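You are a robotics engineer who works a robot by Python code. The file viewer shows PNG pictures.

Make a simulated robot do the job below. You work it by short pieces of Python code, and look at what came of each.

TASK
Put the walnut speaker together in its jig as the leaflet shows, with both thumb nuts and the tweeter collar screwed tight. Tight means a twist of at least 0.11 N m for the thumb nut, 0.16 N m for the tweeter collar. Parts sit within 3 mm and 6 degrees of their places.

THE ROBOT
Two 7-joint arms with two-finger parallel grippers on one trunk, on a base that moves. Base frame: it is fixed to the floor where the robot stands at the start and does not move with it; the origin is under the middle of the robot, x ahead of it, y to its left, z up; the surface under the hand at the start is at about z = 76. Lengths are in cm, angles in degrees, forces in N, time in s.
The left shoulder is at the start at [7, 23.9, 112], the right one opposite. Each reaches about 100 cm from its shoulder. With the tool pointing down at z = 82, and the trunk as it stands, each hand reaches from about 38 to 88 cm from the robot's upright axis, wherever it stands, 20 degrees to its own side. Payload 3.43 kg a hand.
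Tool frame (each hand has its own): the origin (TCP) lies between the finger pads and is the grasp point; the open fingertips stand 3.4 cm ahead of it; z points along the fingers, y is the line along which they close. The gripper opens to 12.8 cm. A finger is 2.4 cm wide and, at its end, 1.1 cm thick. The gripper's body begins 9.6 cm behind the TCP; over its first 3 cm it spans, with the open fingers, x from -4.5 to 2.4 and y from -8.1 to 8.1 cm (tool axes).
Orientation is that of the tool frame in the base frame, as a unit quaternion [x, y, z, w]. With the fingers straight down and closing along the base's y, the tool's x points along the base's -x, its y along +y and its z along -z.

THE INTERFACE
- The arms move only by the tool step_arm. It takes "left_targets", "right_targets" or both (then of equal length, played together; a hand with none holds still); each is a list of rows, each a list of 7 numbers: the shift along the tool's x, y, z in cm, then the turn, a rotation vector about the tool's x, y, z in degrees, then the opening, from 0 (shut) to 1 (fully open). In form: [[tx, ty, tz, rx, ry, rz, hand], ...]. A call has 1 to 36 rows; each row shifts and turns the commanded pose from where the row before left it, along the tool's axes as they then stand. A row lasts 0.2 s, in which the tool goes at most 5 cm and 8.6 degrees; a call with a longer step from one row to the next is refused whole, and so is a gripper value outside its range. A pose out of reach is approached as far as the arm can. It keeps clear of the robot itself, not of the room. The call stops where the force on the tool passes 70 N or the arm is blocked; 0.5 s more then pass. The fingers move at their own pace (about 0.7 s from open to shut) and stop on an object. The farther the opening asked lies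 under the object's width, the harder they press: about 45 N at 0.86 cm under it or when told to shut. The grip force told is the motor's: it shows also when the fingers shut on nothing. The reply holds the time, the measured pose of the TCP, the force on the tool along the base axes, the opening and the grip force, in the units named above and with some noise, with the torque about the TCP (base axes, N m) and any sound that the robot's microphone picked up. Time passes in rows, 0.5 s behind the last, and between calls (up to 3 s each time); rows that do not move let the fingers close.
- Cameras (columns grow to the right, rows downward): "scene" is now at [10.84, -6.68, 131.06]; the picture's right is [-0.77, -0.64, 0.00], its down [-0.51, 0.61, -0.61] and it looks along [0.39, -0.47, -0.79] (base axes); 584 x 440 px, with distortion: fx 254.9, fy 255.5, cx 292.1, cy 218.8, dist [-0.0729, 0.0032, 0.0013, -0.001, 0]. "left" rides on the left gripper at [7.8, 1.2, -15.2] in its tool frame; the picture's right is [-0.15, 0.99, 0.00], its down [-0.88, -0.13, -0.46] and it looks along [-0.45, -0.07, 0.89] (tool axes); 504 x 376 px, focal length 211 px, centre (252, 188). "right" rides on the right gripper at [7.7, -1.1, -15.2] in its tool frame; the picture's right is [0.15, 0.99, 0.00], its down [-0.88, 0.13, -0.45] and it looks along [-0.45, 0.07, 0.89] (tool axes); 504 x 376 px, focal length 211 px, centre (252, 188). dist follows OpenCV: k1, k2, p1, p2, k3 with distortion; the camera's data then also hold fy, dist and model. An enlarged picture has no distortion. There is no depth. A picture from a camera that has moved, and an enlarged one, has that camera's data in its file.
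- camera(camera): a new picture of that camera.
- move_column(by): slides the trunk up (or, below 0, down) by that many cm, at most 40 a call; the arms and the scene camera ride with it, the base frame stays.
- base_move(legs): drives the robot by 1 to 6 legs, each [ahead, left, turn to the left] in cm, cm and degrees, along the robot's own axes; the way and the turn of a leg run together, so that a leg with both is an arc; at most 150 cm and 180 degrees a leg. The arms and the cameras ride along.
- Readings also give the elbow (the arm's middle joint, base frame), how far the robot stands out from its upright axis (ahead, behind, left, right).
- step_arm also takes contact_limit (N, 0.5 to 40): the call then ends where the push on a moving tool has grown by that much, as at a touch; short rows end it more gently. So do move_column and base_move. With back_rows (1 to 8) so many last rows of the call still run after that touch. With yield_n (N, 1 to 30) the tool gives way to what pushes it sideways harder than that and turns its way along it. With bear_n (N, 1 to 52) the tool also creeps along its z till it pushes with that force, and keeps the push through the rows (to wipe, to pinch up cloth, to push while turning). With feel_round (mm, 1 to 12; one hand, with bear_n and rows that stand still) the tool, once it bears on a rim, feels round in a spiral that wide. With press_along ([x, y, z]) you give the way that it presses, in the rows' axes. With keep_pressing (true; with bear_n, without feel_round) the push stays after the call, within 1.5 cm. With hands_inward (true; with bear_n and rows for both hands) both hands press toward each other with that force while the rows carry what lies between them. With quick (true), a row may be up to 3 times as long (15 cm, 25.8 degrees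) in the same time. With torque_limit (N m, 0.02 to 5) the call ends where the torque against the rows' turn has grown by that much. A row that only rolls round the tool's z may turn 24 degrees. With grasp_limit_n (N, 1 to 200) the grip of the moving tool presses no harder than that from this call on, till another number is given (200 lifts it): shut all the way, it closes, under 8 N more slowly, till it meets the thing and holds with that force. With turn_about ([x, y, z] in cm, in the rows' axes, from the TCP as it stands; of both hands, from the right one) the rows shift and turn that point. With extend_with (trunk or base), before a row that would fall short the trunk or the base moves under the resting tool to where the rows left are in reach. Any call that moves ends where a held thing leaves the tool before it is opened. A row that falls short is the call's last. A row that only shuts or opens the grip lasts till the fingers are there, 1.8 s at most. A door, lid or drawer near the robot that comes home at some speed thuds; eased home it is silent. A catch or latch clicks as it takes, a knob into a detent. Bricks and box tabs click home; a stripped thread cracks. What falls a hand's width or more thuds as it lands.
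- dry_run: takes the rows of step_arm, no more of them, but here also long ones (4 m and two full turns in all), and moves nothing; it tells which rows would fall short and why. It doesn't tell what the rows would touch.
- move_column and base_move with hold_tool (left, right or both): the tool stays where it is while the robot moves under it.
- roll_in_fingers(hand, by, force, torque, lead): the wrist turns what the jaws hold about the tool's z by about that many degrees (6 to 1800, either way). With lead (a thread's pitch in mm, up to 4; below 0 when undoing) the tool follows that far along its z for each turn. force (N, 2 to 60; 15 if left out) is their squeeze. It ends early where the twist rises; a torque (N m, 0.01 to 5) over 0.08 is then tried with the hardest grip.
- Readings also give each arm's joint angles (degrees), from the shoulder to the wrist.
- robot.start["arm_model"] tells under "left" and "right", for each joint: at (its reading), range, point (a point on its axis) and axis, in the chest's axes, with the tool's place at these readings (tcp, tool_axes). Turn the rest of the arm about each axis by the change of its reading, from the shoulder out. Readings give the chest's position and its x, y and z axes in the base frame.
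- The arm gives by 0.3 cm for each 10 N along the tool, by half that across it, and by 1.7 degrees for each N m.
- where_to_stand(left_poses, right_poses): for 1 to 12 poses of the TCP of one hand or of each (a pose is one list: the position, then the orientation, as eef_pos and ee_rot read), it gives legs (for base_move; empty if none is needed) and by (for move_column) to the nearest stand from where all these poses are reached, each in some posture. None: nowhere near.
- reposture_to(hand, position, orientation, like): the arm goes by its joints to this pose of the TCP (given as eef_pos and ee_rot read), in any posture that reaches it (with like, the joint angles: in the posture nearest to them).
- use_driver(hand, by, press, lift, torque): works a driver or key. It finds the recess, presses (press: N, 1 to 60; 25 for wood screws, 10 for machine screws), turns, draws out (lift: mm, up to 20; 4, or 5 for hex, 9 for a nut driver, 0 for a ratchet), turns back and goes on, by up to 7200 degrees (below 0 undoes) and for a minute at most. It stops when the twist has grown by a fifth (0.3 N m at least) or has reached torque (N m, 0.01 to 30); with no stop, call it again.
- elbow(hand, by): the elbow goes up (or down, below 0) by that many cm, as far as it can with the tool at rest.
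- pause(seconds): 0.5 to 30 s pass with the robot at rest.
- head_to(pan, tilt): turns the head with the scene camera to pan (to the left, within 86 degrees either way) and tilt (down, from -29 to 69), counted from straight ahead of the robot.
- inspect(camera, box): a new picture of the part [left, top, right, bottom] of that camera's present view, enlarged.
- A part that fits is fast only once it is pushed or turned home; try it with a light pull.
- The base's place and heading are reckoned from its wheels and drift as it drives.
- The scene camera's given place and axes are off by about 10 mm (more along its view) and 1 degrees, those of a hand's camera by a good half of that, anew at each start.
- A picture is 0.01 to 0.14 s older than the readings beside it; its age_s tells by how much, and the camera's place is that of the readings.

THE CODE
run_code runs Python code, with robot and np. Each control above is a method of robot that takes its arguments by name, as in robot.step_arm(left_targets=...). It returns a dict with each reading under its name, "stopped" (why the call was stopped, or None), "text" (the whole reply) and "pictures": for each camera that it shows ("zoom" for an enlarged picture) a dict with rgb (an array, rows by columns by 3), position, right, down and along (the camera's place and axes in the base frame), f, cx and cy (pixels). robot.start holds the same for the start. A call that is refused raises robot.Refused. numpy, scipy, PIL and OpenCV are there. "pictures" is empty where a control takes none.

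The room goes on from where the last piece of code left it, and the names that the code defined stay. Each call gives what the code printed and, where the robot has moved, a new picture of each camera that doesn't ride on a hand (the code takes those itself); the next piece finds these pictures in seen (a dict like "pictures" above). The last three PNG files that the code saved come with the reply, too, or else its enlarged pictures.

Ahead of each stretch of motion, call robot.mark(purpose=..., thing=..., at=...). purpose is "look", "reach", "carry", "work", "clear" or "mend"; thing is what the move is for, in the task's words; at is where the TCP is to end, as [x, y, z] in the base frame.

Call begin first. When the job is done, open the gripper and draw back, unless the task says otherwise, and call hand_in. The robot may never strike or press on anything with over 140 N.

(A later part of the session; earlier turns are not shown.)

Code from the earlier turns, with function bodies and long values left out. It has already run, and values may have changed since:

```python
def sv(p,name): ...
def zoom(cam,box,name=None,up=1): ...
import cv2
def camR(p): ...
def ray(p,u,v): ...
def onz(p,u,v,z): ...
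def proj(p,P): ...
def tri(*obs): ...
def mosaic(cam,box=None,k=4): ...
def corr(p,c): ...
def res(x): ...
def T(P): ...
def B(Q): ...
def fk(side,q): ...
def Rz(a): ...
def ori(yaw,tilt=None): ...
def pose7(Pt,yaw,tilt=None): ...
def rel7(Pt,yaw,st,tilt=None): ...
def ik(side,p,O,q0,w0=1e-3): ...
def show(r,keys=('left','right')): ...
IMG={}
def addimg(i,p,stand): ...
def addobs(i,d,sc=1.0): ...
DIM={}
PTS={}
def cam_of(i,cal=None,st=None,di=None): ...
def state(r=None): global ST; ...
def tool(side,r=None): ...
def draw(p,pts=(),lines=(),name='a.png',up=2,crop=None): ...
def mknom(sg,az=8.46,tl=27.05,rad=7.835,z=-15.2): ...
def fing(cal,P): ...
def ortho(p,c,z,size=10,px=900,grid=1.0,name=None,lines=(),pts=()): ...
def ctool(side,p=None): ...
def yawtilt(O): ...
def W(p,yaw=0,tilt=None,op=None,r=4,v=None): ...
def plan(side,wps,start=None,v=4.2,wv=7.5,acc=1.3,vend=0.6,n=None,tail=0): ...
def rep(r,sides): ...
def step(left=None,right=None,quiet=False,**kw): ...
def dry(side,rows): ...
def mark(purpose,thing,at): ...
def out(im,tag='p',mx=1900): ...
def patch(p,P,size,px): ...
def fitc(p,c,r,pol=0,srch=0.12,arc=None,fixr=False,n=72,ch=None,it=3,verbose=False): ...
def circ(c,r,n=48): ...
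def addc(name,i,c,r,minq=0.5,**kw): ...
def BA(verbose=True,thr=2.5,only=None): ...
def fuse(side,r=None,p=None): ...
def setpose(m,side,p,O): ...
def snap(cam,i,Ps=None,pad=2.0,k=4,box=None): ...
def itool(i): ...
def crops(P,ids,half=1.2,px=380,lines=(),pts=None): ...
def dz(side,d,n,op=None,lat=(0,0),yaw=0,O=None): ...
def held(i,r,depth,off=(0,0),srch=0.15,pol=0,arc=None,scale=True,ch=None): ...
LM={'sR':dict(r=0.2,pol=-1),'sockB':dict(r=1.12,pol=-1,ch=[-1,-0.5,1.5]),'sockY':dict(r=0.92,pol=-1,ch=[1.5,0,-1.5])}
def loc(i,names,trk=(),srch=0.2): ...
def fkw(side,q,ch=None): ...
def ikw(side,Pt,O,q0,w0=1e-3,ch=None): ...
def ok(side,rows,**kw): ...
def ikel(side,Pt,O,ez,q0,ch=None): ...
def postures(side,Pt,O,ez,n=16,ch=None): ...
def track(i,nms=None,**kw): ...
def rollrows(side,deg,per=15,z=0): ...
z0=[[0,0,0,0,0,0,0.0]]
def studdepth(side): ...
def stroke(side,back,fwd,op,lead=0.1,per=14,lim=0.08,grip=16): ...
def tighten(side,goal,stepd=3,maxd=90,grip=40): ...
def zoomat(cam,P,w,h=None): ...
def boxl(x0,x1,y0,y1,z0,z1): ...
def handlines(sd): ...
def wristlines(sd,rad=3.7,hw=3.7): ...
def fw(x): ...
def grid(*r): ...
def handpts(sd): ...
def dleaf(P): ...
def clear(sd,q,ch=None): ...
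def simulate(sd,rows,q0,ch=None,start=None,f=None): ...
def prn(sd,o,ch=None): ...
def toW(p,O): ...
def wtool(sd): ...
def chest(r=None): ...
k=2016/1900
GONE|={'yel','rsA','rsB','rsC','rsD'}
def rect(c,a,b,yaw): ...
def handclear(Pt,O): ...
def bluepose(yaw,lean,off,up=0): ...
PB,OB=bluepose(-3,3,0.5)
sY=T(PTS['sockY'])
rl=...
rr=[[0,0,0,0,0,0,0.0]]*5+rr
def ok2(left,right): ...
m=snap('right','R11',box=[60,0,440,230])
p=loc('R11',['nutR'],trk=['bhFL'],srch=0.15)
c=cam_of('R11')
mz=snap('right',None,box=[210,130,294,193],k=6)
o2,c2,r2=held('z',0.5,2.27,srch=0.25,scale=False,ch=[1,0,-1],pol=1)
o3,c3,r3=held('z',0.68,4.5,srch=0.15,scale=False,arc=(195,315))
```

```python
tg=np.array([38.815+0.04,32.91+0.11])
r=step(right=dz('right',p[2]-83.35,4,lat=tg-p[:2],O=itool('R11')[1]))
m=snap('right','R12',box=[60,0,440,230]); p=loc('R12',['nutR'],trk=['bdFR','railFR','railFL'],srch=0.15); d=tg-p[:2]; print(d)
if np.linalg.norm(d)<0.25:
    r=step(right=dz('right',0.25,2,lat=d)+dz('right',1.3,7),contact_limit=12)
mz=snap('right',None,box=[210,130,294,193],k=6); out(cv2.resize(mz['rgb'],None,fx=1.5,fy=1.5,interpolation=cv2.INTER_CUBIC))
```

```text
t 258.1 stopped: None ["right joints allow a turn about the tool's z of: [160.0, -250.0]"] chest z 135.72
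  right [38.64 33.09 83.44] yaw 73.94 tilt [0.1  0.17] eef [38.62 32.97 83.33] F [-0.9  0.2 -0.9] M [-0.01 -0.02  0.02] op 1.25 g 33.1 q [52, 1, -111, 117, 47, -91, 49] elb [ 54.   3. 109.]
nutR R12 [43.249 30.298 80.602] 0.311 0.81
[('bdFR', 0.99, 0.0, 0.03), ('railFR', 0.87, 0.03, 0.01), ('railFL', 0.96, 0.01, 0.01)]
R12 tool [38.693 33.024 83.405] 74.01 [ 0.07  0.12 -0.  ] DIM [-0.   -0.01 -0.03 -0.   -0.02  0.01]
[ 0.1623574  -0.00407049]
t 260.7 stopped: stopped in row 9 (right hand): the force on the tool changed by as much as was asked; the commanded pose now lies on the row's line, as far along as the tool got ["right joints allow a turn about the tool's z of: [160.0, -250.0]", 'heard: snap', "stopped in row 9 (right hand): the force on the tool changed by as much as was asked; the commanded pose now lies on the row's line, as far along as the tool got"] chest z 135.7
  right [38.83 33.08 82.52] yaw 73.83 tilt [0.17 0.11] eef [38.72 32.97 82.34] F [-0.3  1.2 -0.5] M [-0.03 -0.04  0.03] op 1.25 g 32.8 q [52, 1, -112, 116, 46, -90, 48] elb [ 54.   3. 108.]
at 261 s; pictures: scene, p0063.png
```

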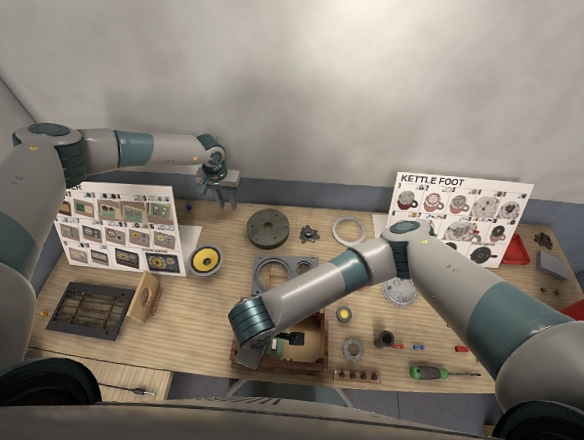

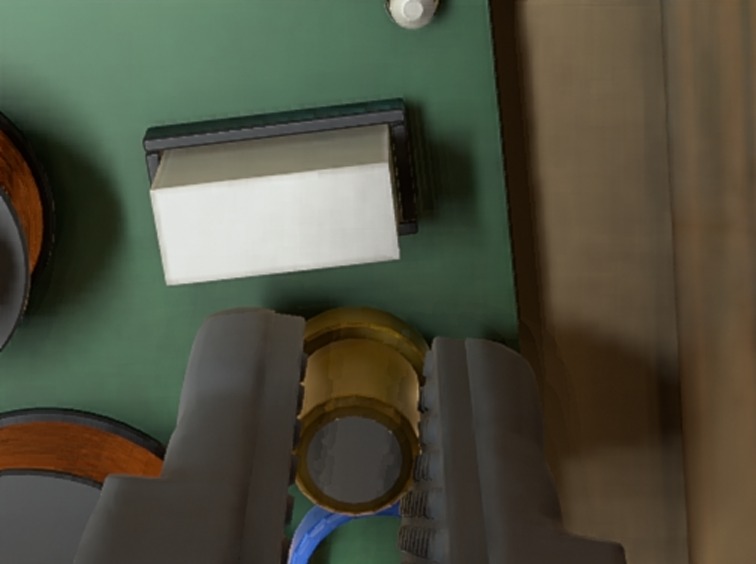

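```python
mark('clear','yellow capacitor',[58,-15,98])
r=step(right=[[0,0,0,0,0,0,1.75/12.8]],quiet=True)
p,O=wtool('right'); pT=T(p)
rr=plan('right',[W([pT[0],pT[1],92.8],74,r=2.3),W([48,12,96],45,r=10,op=4),W([58,-15,98],10,op=8)],start=(p,O)); 
r=step(right=ok('right',rr))
mark('reach','blue capacitor',PB)
r=robot.elbow(hand='left',by=8); rep(r,['left'])
m=snap('left','L25',box=[0,0,504,280]); out(m)
p=loc('L25',[],trk=['k4','k5','k6','leafB','bhBL','bBL'])
rows=plan('left',[W([83.3,56,82.7],OB,r=3),W(PB+[0,0,1.35],OB)],start=itool('L25'),v=3); ok('left',rows); prn('left',simulate('left',rows,ST['left_joint angles'],start=itool('L25')))
```

```text
t 266.4 stopped: None ["right joints allow a turn about the tool's z of: [130.0, -210.0]"] chest z 135.34
  right [ 57.95 -14.94  98.11] yaw 10.00 tilt [-0.07 -0.3 ] eef [ 57.94 -15.16  97.95] F [0.1 0.4 0.2] M [-0.03  0.02  0.01] op 7.95 g 0.0 q [70, 73, -90, 125, 73, -78, 43] elb [ 35. -39. 130.]
t 268.1 stopped: None  chest z 135.14
  left [82.22 51.12 84.03] yaw -2.83 tilt [-0.16 -3.05] eef [82.16 51.23 84.15] F [-0.4  0.6  0.4] M [ 0.02  0.01 -0.01] op 3.29 g 0.1 q [90, 25, -142, 75, -75, 38, -138] elb [ 62.  64. 133.]
[('k4', 0.98, 0.07, 0.04), ('k5', 0.99, 0.08, 0.03), ('k6', 0.99, 0.05, 0.03), ('leafB', 0.99, 0.03, 0.1)]
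L25 tool [82.255 51.152 84.077] -2.86 [-0.14 -3.05  0.  ] DIM [-0.05  0.02  0.03 -0.01 -0.04  0.05]
[82.5 52.4 83.7] [89, 25, -141, 73, -74, 39, -140] 0.0 [ 62.  65. 132.] [4.7 8.4 1.9 2.6]
[83.  54.6 83.1] [88, 27, -141, 71, -73, 39, -144] 0.0 [ 61.  66. 131.] [2.6 7.2 1.4 2.2]
[83.3 57.3 82.7] [87, 29, -140, 69, -72, 40, -149] 0.0 [ 61.  67. 130.] [1.2 6.3 1.1 1.9]
[83.4 60.1 82.7] [86, 31, -139, 67, -71, 40, -153] 0.0 [ 60.  69. 130.] [0.7 6.  1.  1.8]
[83.4 62.9 82.6] [85, 33, -138, 65, -70, 41, -157] 0.0 [ 59.  70. 130.] [0.8 5.9 1.  1.7]
[83.5 65.3 82.6] [85, 35, -137, 63, -68, 42, -161] 0.0 [ 58.  71. 129.] [0.8 5.9 0.9 1.7]
[83.5 67.1 82.6] [84, 36, -136, 62, -68, 42, -164] 0.0 [ 58.  72. 129.] [0.9 5.8 0.9 1.6]
[83.5 68.  82.6] [84, 37, -135, 61, -67, 43, -165] 0.0 [ 58.  72. 129.] [0.9 5.7 0.9 1.6]
at 268 s; pictures: scene, p0064.png
```

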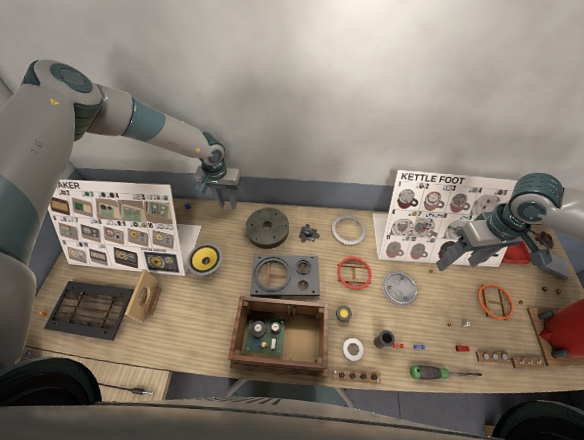

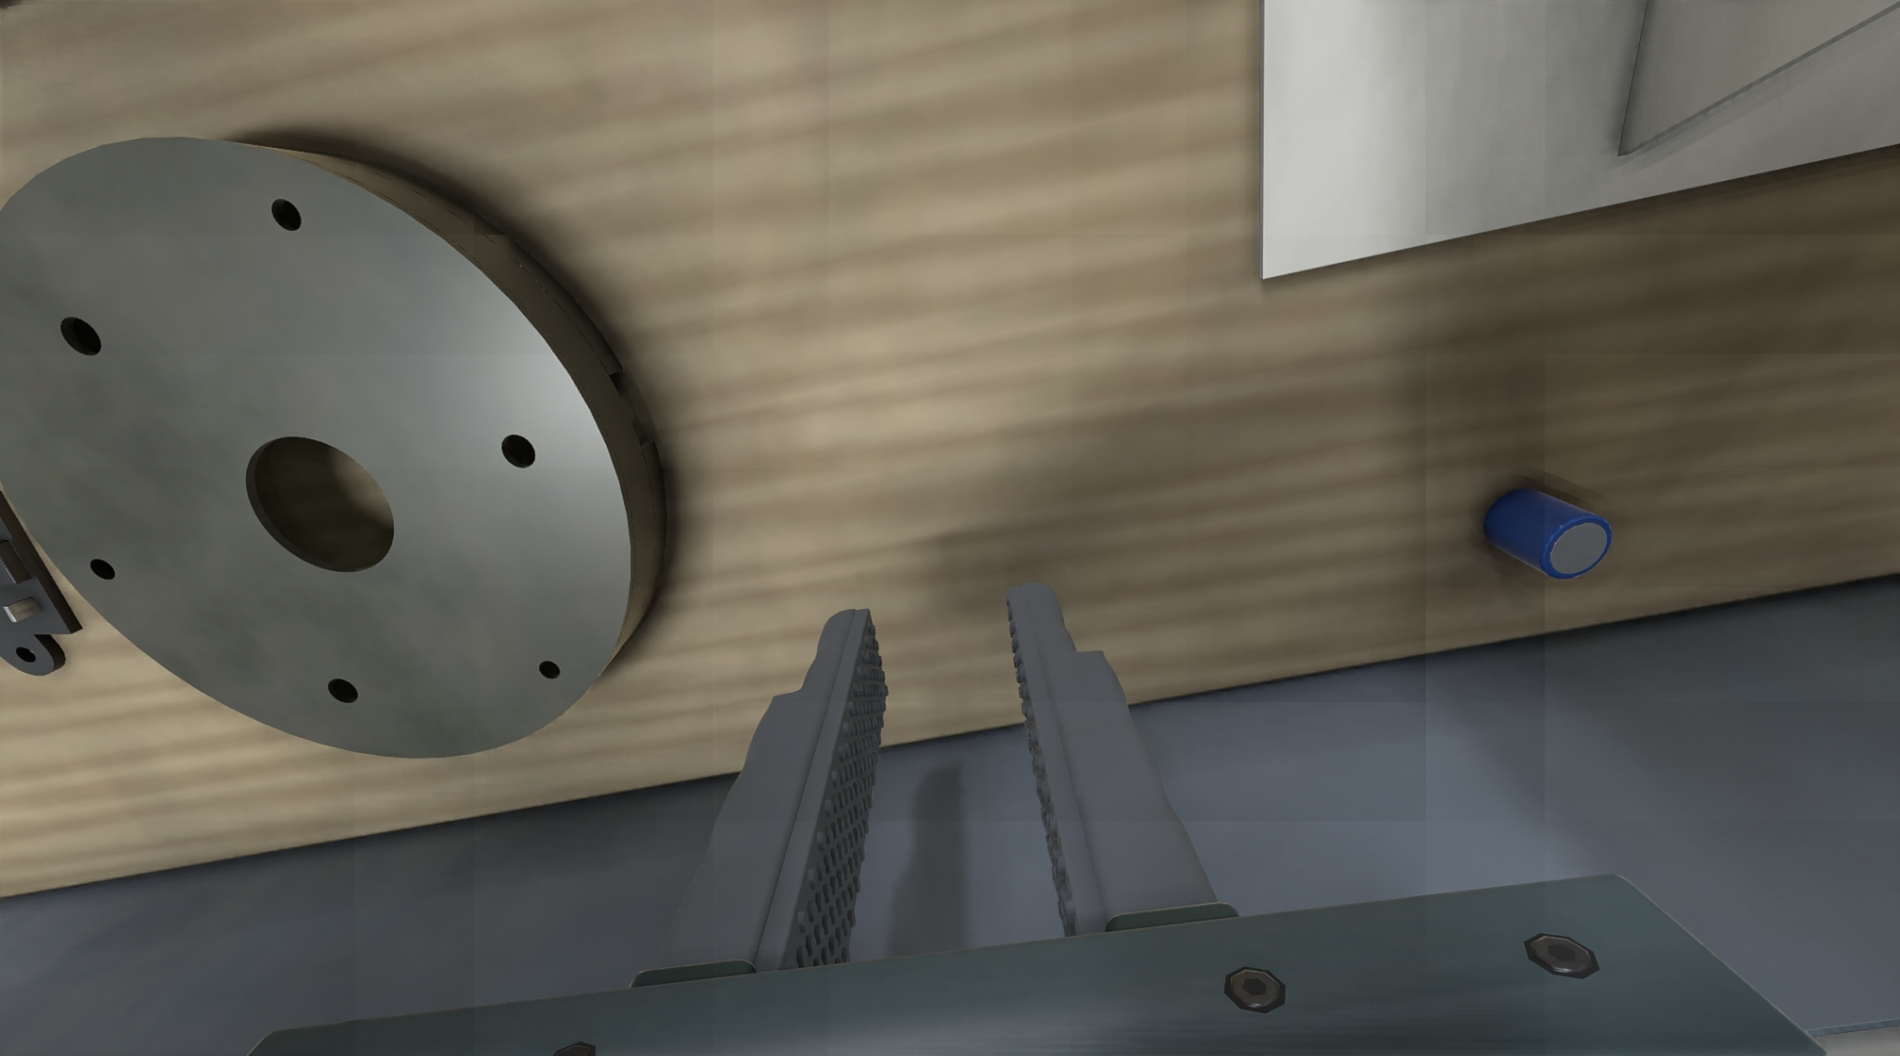

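```python
addc('blue','L25',T(PTS['blue']),0.69,srch=0.15,pol=-1); BA(verbose=False); bl=T(PTS['blue']); PB,OB=bluepose(-3,3,0.5); print(bl,PB)
rows=plan('left',[W([83.45,56,82.6],OB,r=3),W(PB+[0,0,1.3],OB)],start=itool('L25'),v=3)
r=step(left=rows,contact_limit=3); print(clear('left',ST['left_joint angles']))
m=snap('left','L26',box=[60,0,440,230]); out(m)
addc('blue','L26',T(PTS['blue']),0.69,srch=0.25,pol=-1); p=loc('L26',[],trk=['leafB']); print(T(PTS['blue']))
```

```text
blue L25 [84.157 67.968 78.712] 0.702 1.0
[84.15572378 67.94011587 78.72814799] [83.47939491 67.97556076 81.24732043]
t 275.9 stopped: None ["left joints allow a turn about the tool's z of: [10.0, -340.0]"] chest z 135.48
  left [83.38 67.94 82.57] yaw -2.82 tilt [-0.07 -3.  ] eef [83.29 68.06 82.57] F [-0.5  0.4 -1.2] M [-0.01  0.01  0.  ] op 3.29 g 0.0 q [78, 41, -121, 62, -80, 49, -162] elb [ 56.  75. 127.]
{'hand_leaf': np.float64(0.4960842030424011), 'arm_leaf': np.float64(5.1926535211846385), 'hand_wall': np.float64(1.2377073991767418), 'arm_wall': np.float64(1.9854616205979685)}
blue L26 [84.19  67.96  78.728] 0.698 1.0
[('leafB', 1.0, 0.01, -0.02)]
L26 tool [83.349 68.032 82.554] -2.8 [-0.13 -2.91  0.  ] DIM [-0.01 -0.02  0.01  0.01 -0.    0.01]
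[84.16598159 67.94878313 78.71786653]
at 276 s; pictures: scene, p0065.png
```

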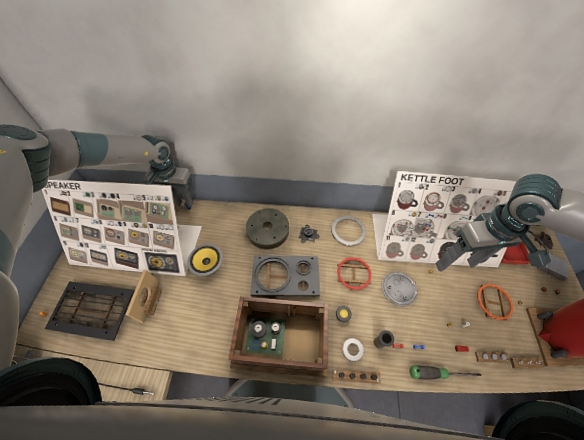

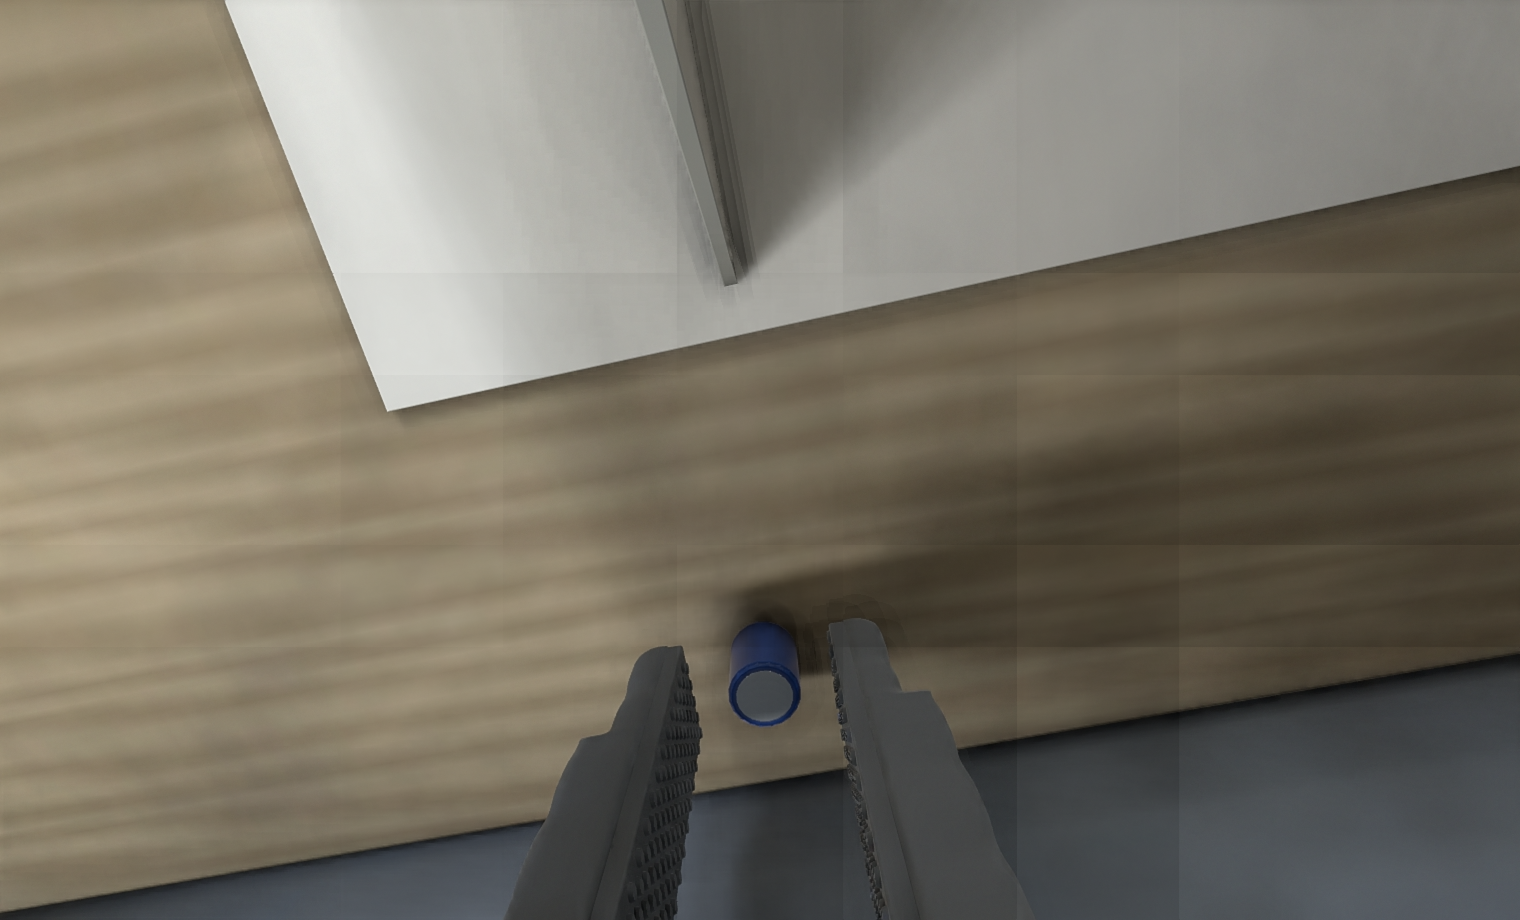

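```python
bl=T(PTS['blue']); PB,OB=bluepose(-3,3,0.5)
rows=plan('left',[W(PB,OB)],start=itool('L26'),v=1.5,vend=0.4)
r=step(left=rows+z0,grasp_limit_n=35); GONE.add('blue')
pg,Og=wtool('left'); capT=Og.T@(B(bl)-pg); capAx=Og.T@np.array([0,0,1.]); print('cap top in tool',capT)
sB=T(PTS['sockB']); OP=Rz(93)@OB; off=T(OP@capT); tgt=np.array([sB[0]-off[0],sB[1]-off[1]]); print(tgt)
mark('carry','blue capacitor',[*tgt,83.05])
rows=plan('left',[W(PB+[0,-0.7,0.7],OB,r=0.6,v=1.5),W([83.45,55,82.2],OB,r=3,v=3),W([81,49,85],OB,r=3),W([64,42,94],Rz(40)@OB,r=8),W([tgt[0]+1.5,tgt[1],93.5],OP,r=3),W([*tgt,87.5],OP,v=3)],start=(pg,Og),vend=0.4)
ok('left',rows); prn('left',simulate('left',rows,ST['left_joint angles'],start=(pg,Og))[:11])
r=step(left=rows)
m=snap('left','L27',box=[60,0,440,230]); out(m)
```

```text
t 277.7 stopped: None ["left joints allow a turn about the tool's z of: [0.0, -340.0]"] chest z 135.48
  left [83.59 67.92 81.11] yaw -2.94 tilt [-0.17 -2.83] eef [83.57 68.09 81.15] F [-0.9 -0.1  0.6] M [-0.02 -0.02 -0.02] op 1.65 g 23.3 q [76, 40, -120, 59, -79, 48, -164] elb [ 56.  73. 126.]
cap top in tool [-0.43813254 -0.07056055  2.43794424]
[38.7554723  34.74410112]
Traceback (most recent call last):
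  File "code90", line 8, in <module>
    ok('left',rows); prn('left',simulate('left',rows,ST['left_joint angles'],start=(pg,Og))[:11])
    ~~^^^^^^^^^^^^^
  File "code44", line 18, in ok
    if not t.startswith('every row is in reach'): raise RuntimeError(t)
                                                  ^^^^^^^^^^^^^^^^^^^^^
RuntimeError: left hand would fall short: row 19, 20 (row 19: joint 4 at its end (1 is at the shoulder); short by 0.7 cm and 1.0 degrees; another posture of the arm reaches the last pose; with extend_with the robot looks for a place from which the rows are in reach)
at 278 s; pictures: scene
```

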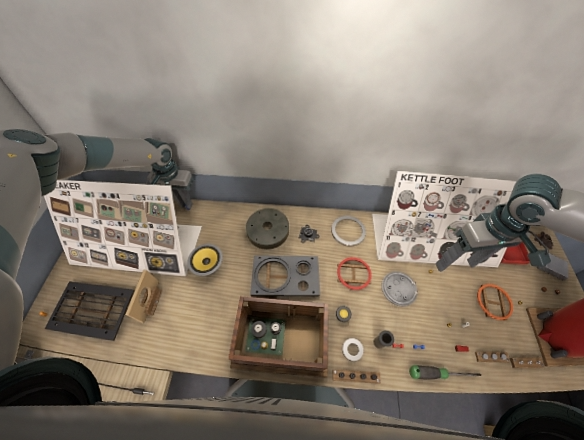

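```python
rows=plan('left',[W(PB+[0,-0.7,0.7],OB,r=0.6,v=1.5),W([83.45,55,82.2],OB,r=3,v=3),W([81,49,85],OB,r=3),W([64,41,93.5],Rz(42)@OB,r=8),W([44,33.8,93.2],OP,r=2),W([39.6,34.5,89],OP,r=2,v=3),W([*tgt,87],OP,v=3)],start=(pg,Og),vend=0.4)
ok('left',rows); prn('left',simulate('left',rows,ST['left_joint angles'],start=(pg,Og)))
r=step(left=rows)
m=snap('left','L27',box=[60,0,440,230]); out(m)
```

```text
[83.5 67.  81.9] [77, 39, -121, 60, -80, 48, -162] 0.0 [ 56.  74. 126.] [1.2 4.8 0.9 1.6]
[83.5 64.8 82. ] [78, 38, -122, 62, -81, 48, -158] 0.0 [ 57.  73. 126.] [1.2 5.  0.9 1.7]
[83.5 61.9 82.1] [79, 36, -123, 65, -83, 48, -153] 0.0 [ 58.  72. 127.] [1.1 5.1 0.9 1.7]
[83.5 58.9 82.1] [79, 34, -123, 66, -84, 48, -149] 0.0 [ 58.  70. 127.] [1.1 5.3 0.9 1.7]
[83.3 56.  82.3] [80, 32, -124, 68, -85, 48, -145] 0.0 [ 59.  69. 127.] [1.9 5.7 1.1 1.8]
[82.6 53.  83.2] [81, 31, -125, 72, -87, 48, -139] 0.0 [ 60.  68. 128.] [4.2 6.9 1.8 2.5]
[80.9 49.7 84.8] [84, 30, -126, 78, -91, 49, -131] 0.0 [ 60.  68. 129.] [7.6 9.  3.5 4.2]
[78.4 47.8 86.3] [86, 31, -126, 86, -95, 50, -117] 0.0 [ 60.  68. 131.] [ 7.  10.6  6.   6.8]
[75.4 46.4 87.8] [88, 32, -127, 94, -99, 52, -102] 0.0 [ 60.  69. 132.] [ 7.8 12.3  8.7  9.7]
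[72.4 45.  89.3] [89, 32, -126, 101, -102, 54, -87] 0.0 [ 60.  69. 133.] [ 8.6 14.3 11.5 12.7]
[69.4 43.6 90.8] [90, 33, -126, 107, -105, 57, -74] 0.0 [ 60.  70. 134.] [10.4 16.5 14.4 15.6]
[66.4 42.2 91.9] [90, 33, -125, 113, -108, 60, -60] 0.0 [ 60.  69. 134.] [13.4 18.5 16.8 18.6]
[63.3 40.9 92.7] [90, 32, -123, 118, -110, 63, -47] 0.0 [ 60.  69. 133.] [16.4 20.2 19.4 21.5]
[60.6 39.8 93.2] [88, 32, -122, 123, -112, 66, -35] 0.0 [ 60.  69. 133.] [18.2 21.2 21.7 24.2]
[57.7 38.8 93.4] [87, 31, -121, 126, -114, 69, -22] 0.0 [ 61.  68. 132.] [20.5 21.7 24.1 26.9]
[54.9 37.7 93.4] [84, 29, -119, 130, -116, 72, -10] 0.0 [ 61.  67. 130.] [22.9 21.6 26.7 29.6]
[52.  36.7 93.3] [82, 28, -118, 133, -118, 76, 2] 0.0 [ 61.  66. 128.] [25.2 21.  29.5 32.4]
[49.1 35.6 93.3] [79, 26, -117, 136, -120, 79, 14] 0.0 [ 61.  64. 126.] [26.6 19.8 32.3 35.1]
[46.3 34.6 93.2] [76, 23, -116, 139, -121, 83, 26] 0.0 [ 61.  63. 124.] [28.2 18.6 35.3 37.8]
[44.  34.  92.8] [73, 22, -115, 140, -123, 86, 35] 0.0 [ 61.  62. 122.] [29.3 17.7 37.7 39.9]
[41.7 34.2 91. ] [69, 21, -117, 141, -127, 88, 38] 0.0 [ 60.  61. 119.] [29.8 16.6 40.  42.2]
[39.9 34.5 89.2] [66, 20, -120, 141, -131, 88, 39] 0.0 [ 59.  61. 117.] [29.9 16.  41.8 44. ]
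[39.1 34.7 87.8] [64, 20, -121, 140, -134, 88, 40] 0.0 [ 59.  61. 116.] [29.7 15.7 42.6 44.8]
[38.8 34.7 87. ] [63, 20, -122, 139, -135, 88, 39] 0.0 [ 58.  61. 115.] [29.6 15.6 42.9 45.2]
t 283.5 stopped: None ["left joints allow a turn about the tool's z of: [230.0, -160.0]"] chest z 135.32
  left [38.69 34.92 86.8 ] yaw 89.85 tilt [ 2.99 -0.02] eef [38.61 34.95 87.01] F [-0.2  0.   0.1] M [-0.02 -0.02 -0.02] op 1.62 g 32.9 q [63, 21, -121, 140, -136, 89, 39] elb [ 58.  61. 115.]
at 284 s; pictures: scene, p0066.png
```

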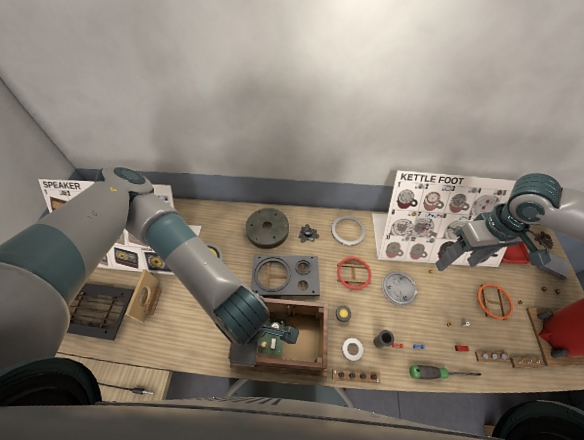

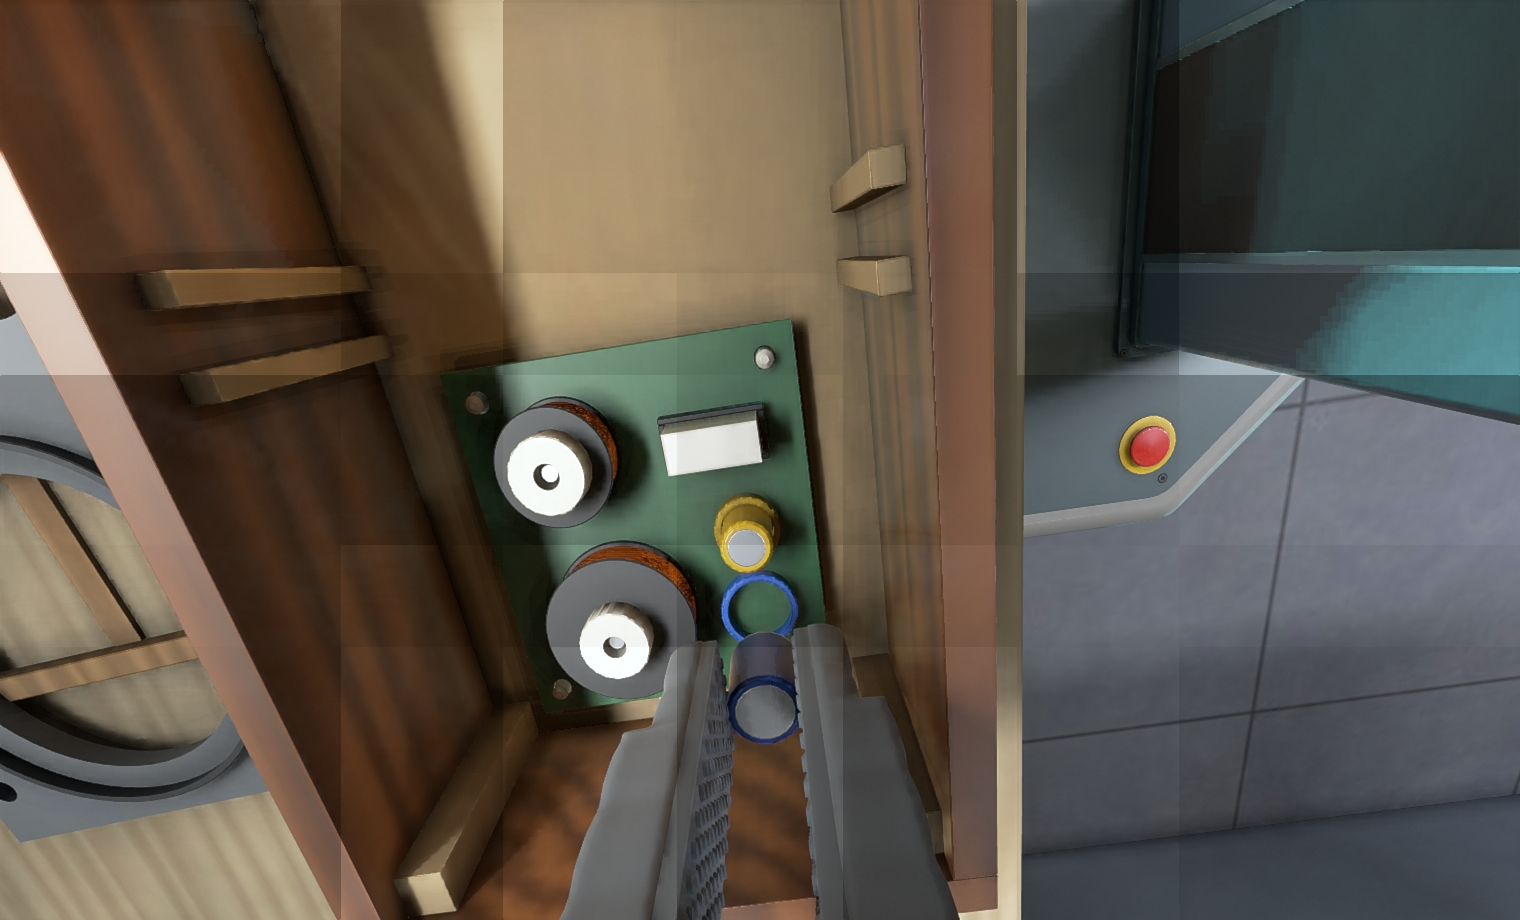

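```python
addobs('L27',dict(bdFR=(791,319),railFR=(888,166),railFL=(894,276),cFL=(997,908)))
p=loc('L27',['nutR','sockB'],srch=0.15); c=cam_of('L27')
for i in('L23','L24','L27'): addc('nutL',i,[42.72,34.88,80.58],0.31,srch=0.12,pol=1)
def held6(i,*a,**kw):
    sd=IMG[i]['cam']; mz=snap(sd,None,box=[210,130,294,193],k=6); IMG['z']=dict(mz,**{kk:IMG[i][kk] for kk in('position','right','down','along')}); DIM['z']=DIM[i]
mk=held6('L27')
o2,c2,r2=held('z',0.695,2.41,off=(0,0.57),srch=0.2,scale=False,pol=-1); o3,c3,r3=held('z',0.88,5.15,off=(0,0.57),srch=0.15,scale=False,arc=(205,335))
sB=T(PTS['sockB']); print(sB,fitc(cam_of('z'),sB,1.12,pol=-1,ch=[-1,-0.5,1.5],srch=0.08))
out(crops(c2-[0,0,2],['z'],half=2.4,px=900,lines=[circ(c2,r2),circ(c3,r3),circ(sB,1.12)])); del IMG['z'],DIM['z']
```

```text
nutR L27 [43.218 30.289 80.606] 0.311 0.9
sockB L27 [38.799 35.311 78.379] 1.114 0.62
L27 tool [38.737 34.918 86.917] 89.9 [ 2.92 -0.05  0.  ] DIM [-0.04 -0.01 -0.02 -0.01  0.04 -0.06]
nutL L23 [42.715 34.871 80.58 ] 0.311 0.79
nutL L24 [42.738 34.863 80.58 ] 0.311 0.78
nutL L27 [42.715 34.88  80.58 ] 0.31 0.96
held [-0.005  0.522 -2.41 ] r 0.692 q 1.0 scaled [-0.005  0.522 -2.41 ]
held [-0.011  0.521 -5.15 ] r 0.861 q 0.97 scaled [-0.011  0.521 -5.15 ]
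[38.82673848 35.30646588 78.37323169] (array([38.82940636, 35.30171387, 78.37323169]), np.float64(1.1119848348028056), 0.7361111111111112)
at 284 s; pictures: p0067.png
```

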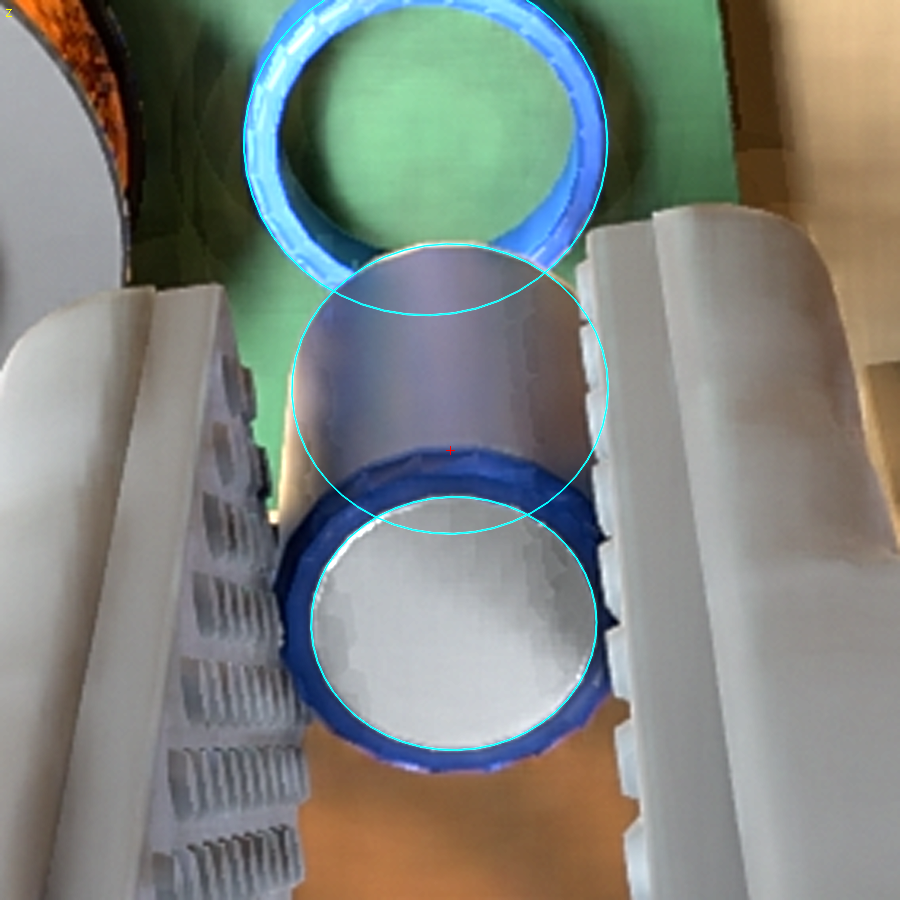

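```python
LM['nutL']=dict(r=0.31,pol=1); BA(verbose=False); p=T(itool('L27')[0]); sB=T(PTS['sockB']); tg=sB[:2]-[-0.01,0.52]
r=step(left=dz('left',p[2]-84.05,4,lat=tg-p[:2],O=itool('L27')[1]))
m=snap('left','L28',box=[60,0,440,230]); p=loc('L28',['nutR','nutL'],trk=['bdFR','railFR','railFL'],srch=0.15); d=T(PTS['sockB'])[:2]-[-0.01,0.52]-p[:2]; print(d)
if np.linalg.norm(d)<0.25:
    r=step(left=dz('left',0.25,2,lat=d)+dz('left',1.35,7),contact_limit=12)
mz=snap('left',None,box=[210,130,294,193],k=6); out(cv2.resize(mz['rgb'],None,fx=1.5,fy=1.5,interpolation=cv2.INTER_CUBIC))
```

```text
t 284.7 stopped: None ["left joints allow a turn about the tool's z of: [230.0, -180.0]"] chest z 135.25
  left [38.6  34.8  83.99] yaw 89.70 tilt [2.88 0.01] eef [38.6  34.93 84.09] F [ 1.1 -0.5 -0.1] M [-0.01  0.03  0.01] op 1.62 g 33.0 q [61, 21, -124, 136, -139, 86, 37] elb [ 57.  61. 114.]
nutR L28 [43.237 30.293 80.606] 0.312 0.83
nutL L28 [42.689 34.878 80.625] 0.309 0.86
[('bdFR', 1.0, -0.0, 0.02), ('railFR', 0.97, 0.01, 0.05), ('railFL', 0.96, 0.01, 0.07)]
L28 tool [38.682 34.841 84.031] 89.81 [ 2.92  0.04 -0.  ] DIM [-0.04 -0.03 -0.   -0.04  0.05 -0.02]
[ 0.15514178 -0.05545193]
t 287.1 stopped: stopped in row 9 (left hand): the force on the tool changed by as much as was asked; the commanded pose now lies on the row's line, as far along as the tool got ["left joints allow a turn about the tool's z of: [230.0, -180.0]", 'heard: snap', "stopped in row 9 (left hand): the force on the tool changed by as much as was asked; the commanded pose now lies on the row's line, as far along as the tool got"] chest z 135.24
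  left [38.74 34.84 83.13] yaw 89.84 tilt [ 2.94 -0.2 ] eef [38.74 34.75 83.19] F [-2.9  0.5  1.5] M [-0.01 -0.02  0.03] op 1.62 g 32.7 q [60, 21, -124, 135, -140, 86, 36] elb [ 57.  62. 113.]
at 287 s; pictures: scene, p0068.png
```

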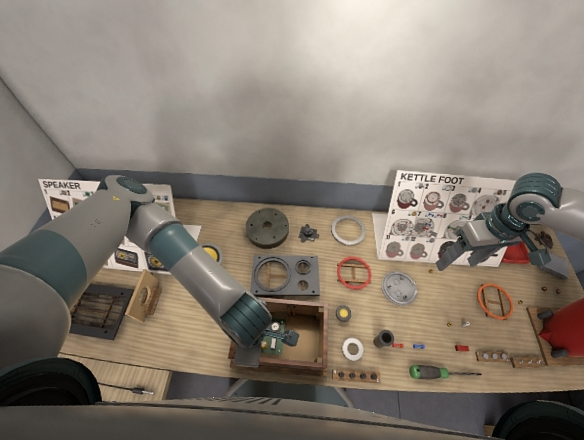

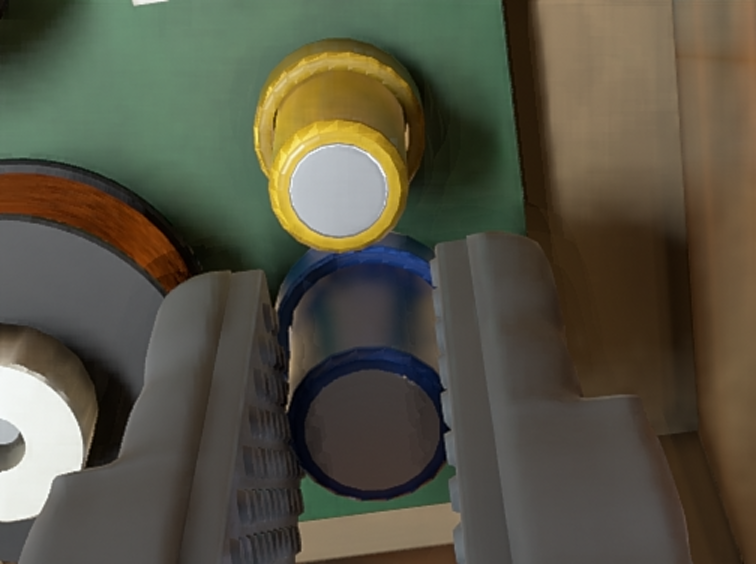

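```python
print(T(PTS['padA']))
zp=T(PTS['padA'])[2]
out(np.hstack([ortho(cam_of('R10'),(70.5,-65.5),zp,18,900),ortho(cam_of('R1'),(70.5,-65.5),zp,18,900)]))
# right compartment at floor height
out(np.hstack([ortho(cam_of('L11'),(41.5,23),76.9,16,900),ortho(cam_of('R4'),(41.5,23),76.9,16,900)]))
addobs('L14',dict(brT=(1772,358),brT2=(1760,343),brU=(1454,642),brU2=(1443,625)),k)
addobs('L2',dict(brT2=(1762,571)),k); addobs('S3',dict(brT=(32,689),brT2=(45,697),brU=(117,500),brU2=(129,503)))
BA(verbose=False); print([(n,T(PTS[n]).round(2)) for n in('brT','brT2','brU','brU2','railFR','railFL','railBR','railBL')])
out(np.hstack([ortho(cam_of(i),(48.2,69),T(PTS['brT'])[2],16,630) for i in('L14','S3','S1')]))
```

```text
[ 73.75837014 -62.00570511  78.32355733]
[('brT', array([41.89, 69.63, 85.48])), ('brT2', array([41.92, 68.67, 85.49])), ('brU', array([54.68, 69.51, 85.48])), ('brU2', array([54.49, 68.53, 85.53])), ('railFR', array([35.23, 25.58, 85.26])), ('railFL', array([35.25, 27.13, 85.27])), ('railBR', array([47.67, 25.4 , 85.18])), ('railBL', array([47.69, 26.97, 85.18]))]
at 287 s; pictures: p0069.png, p0070.png, p0071.png
```

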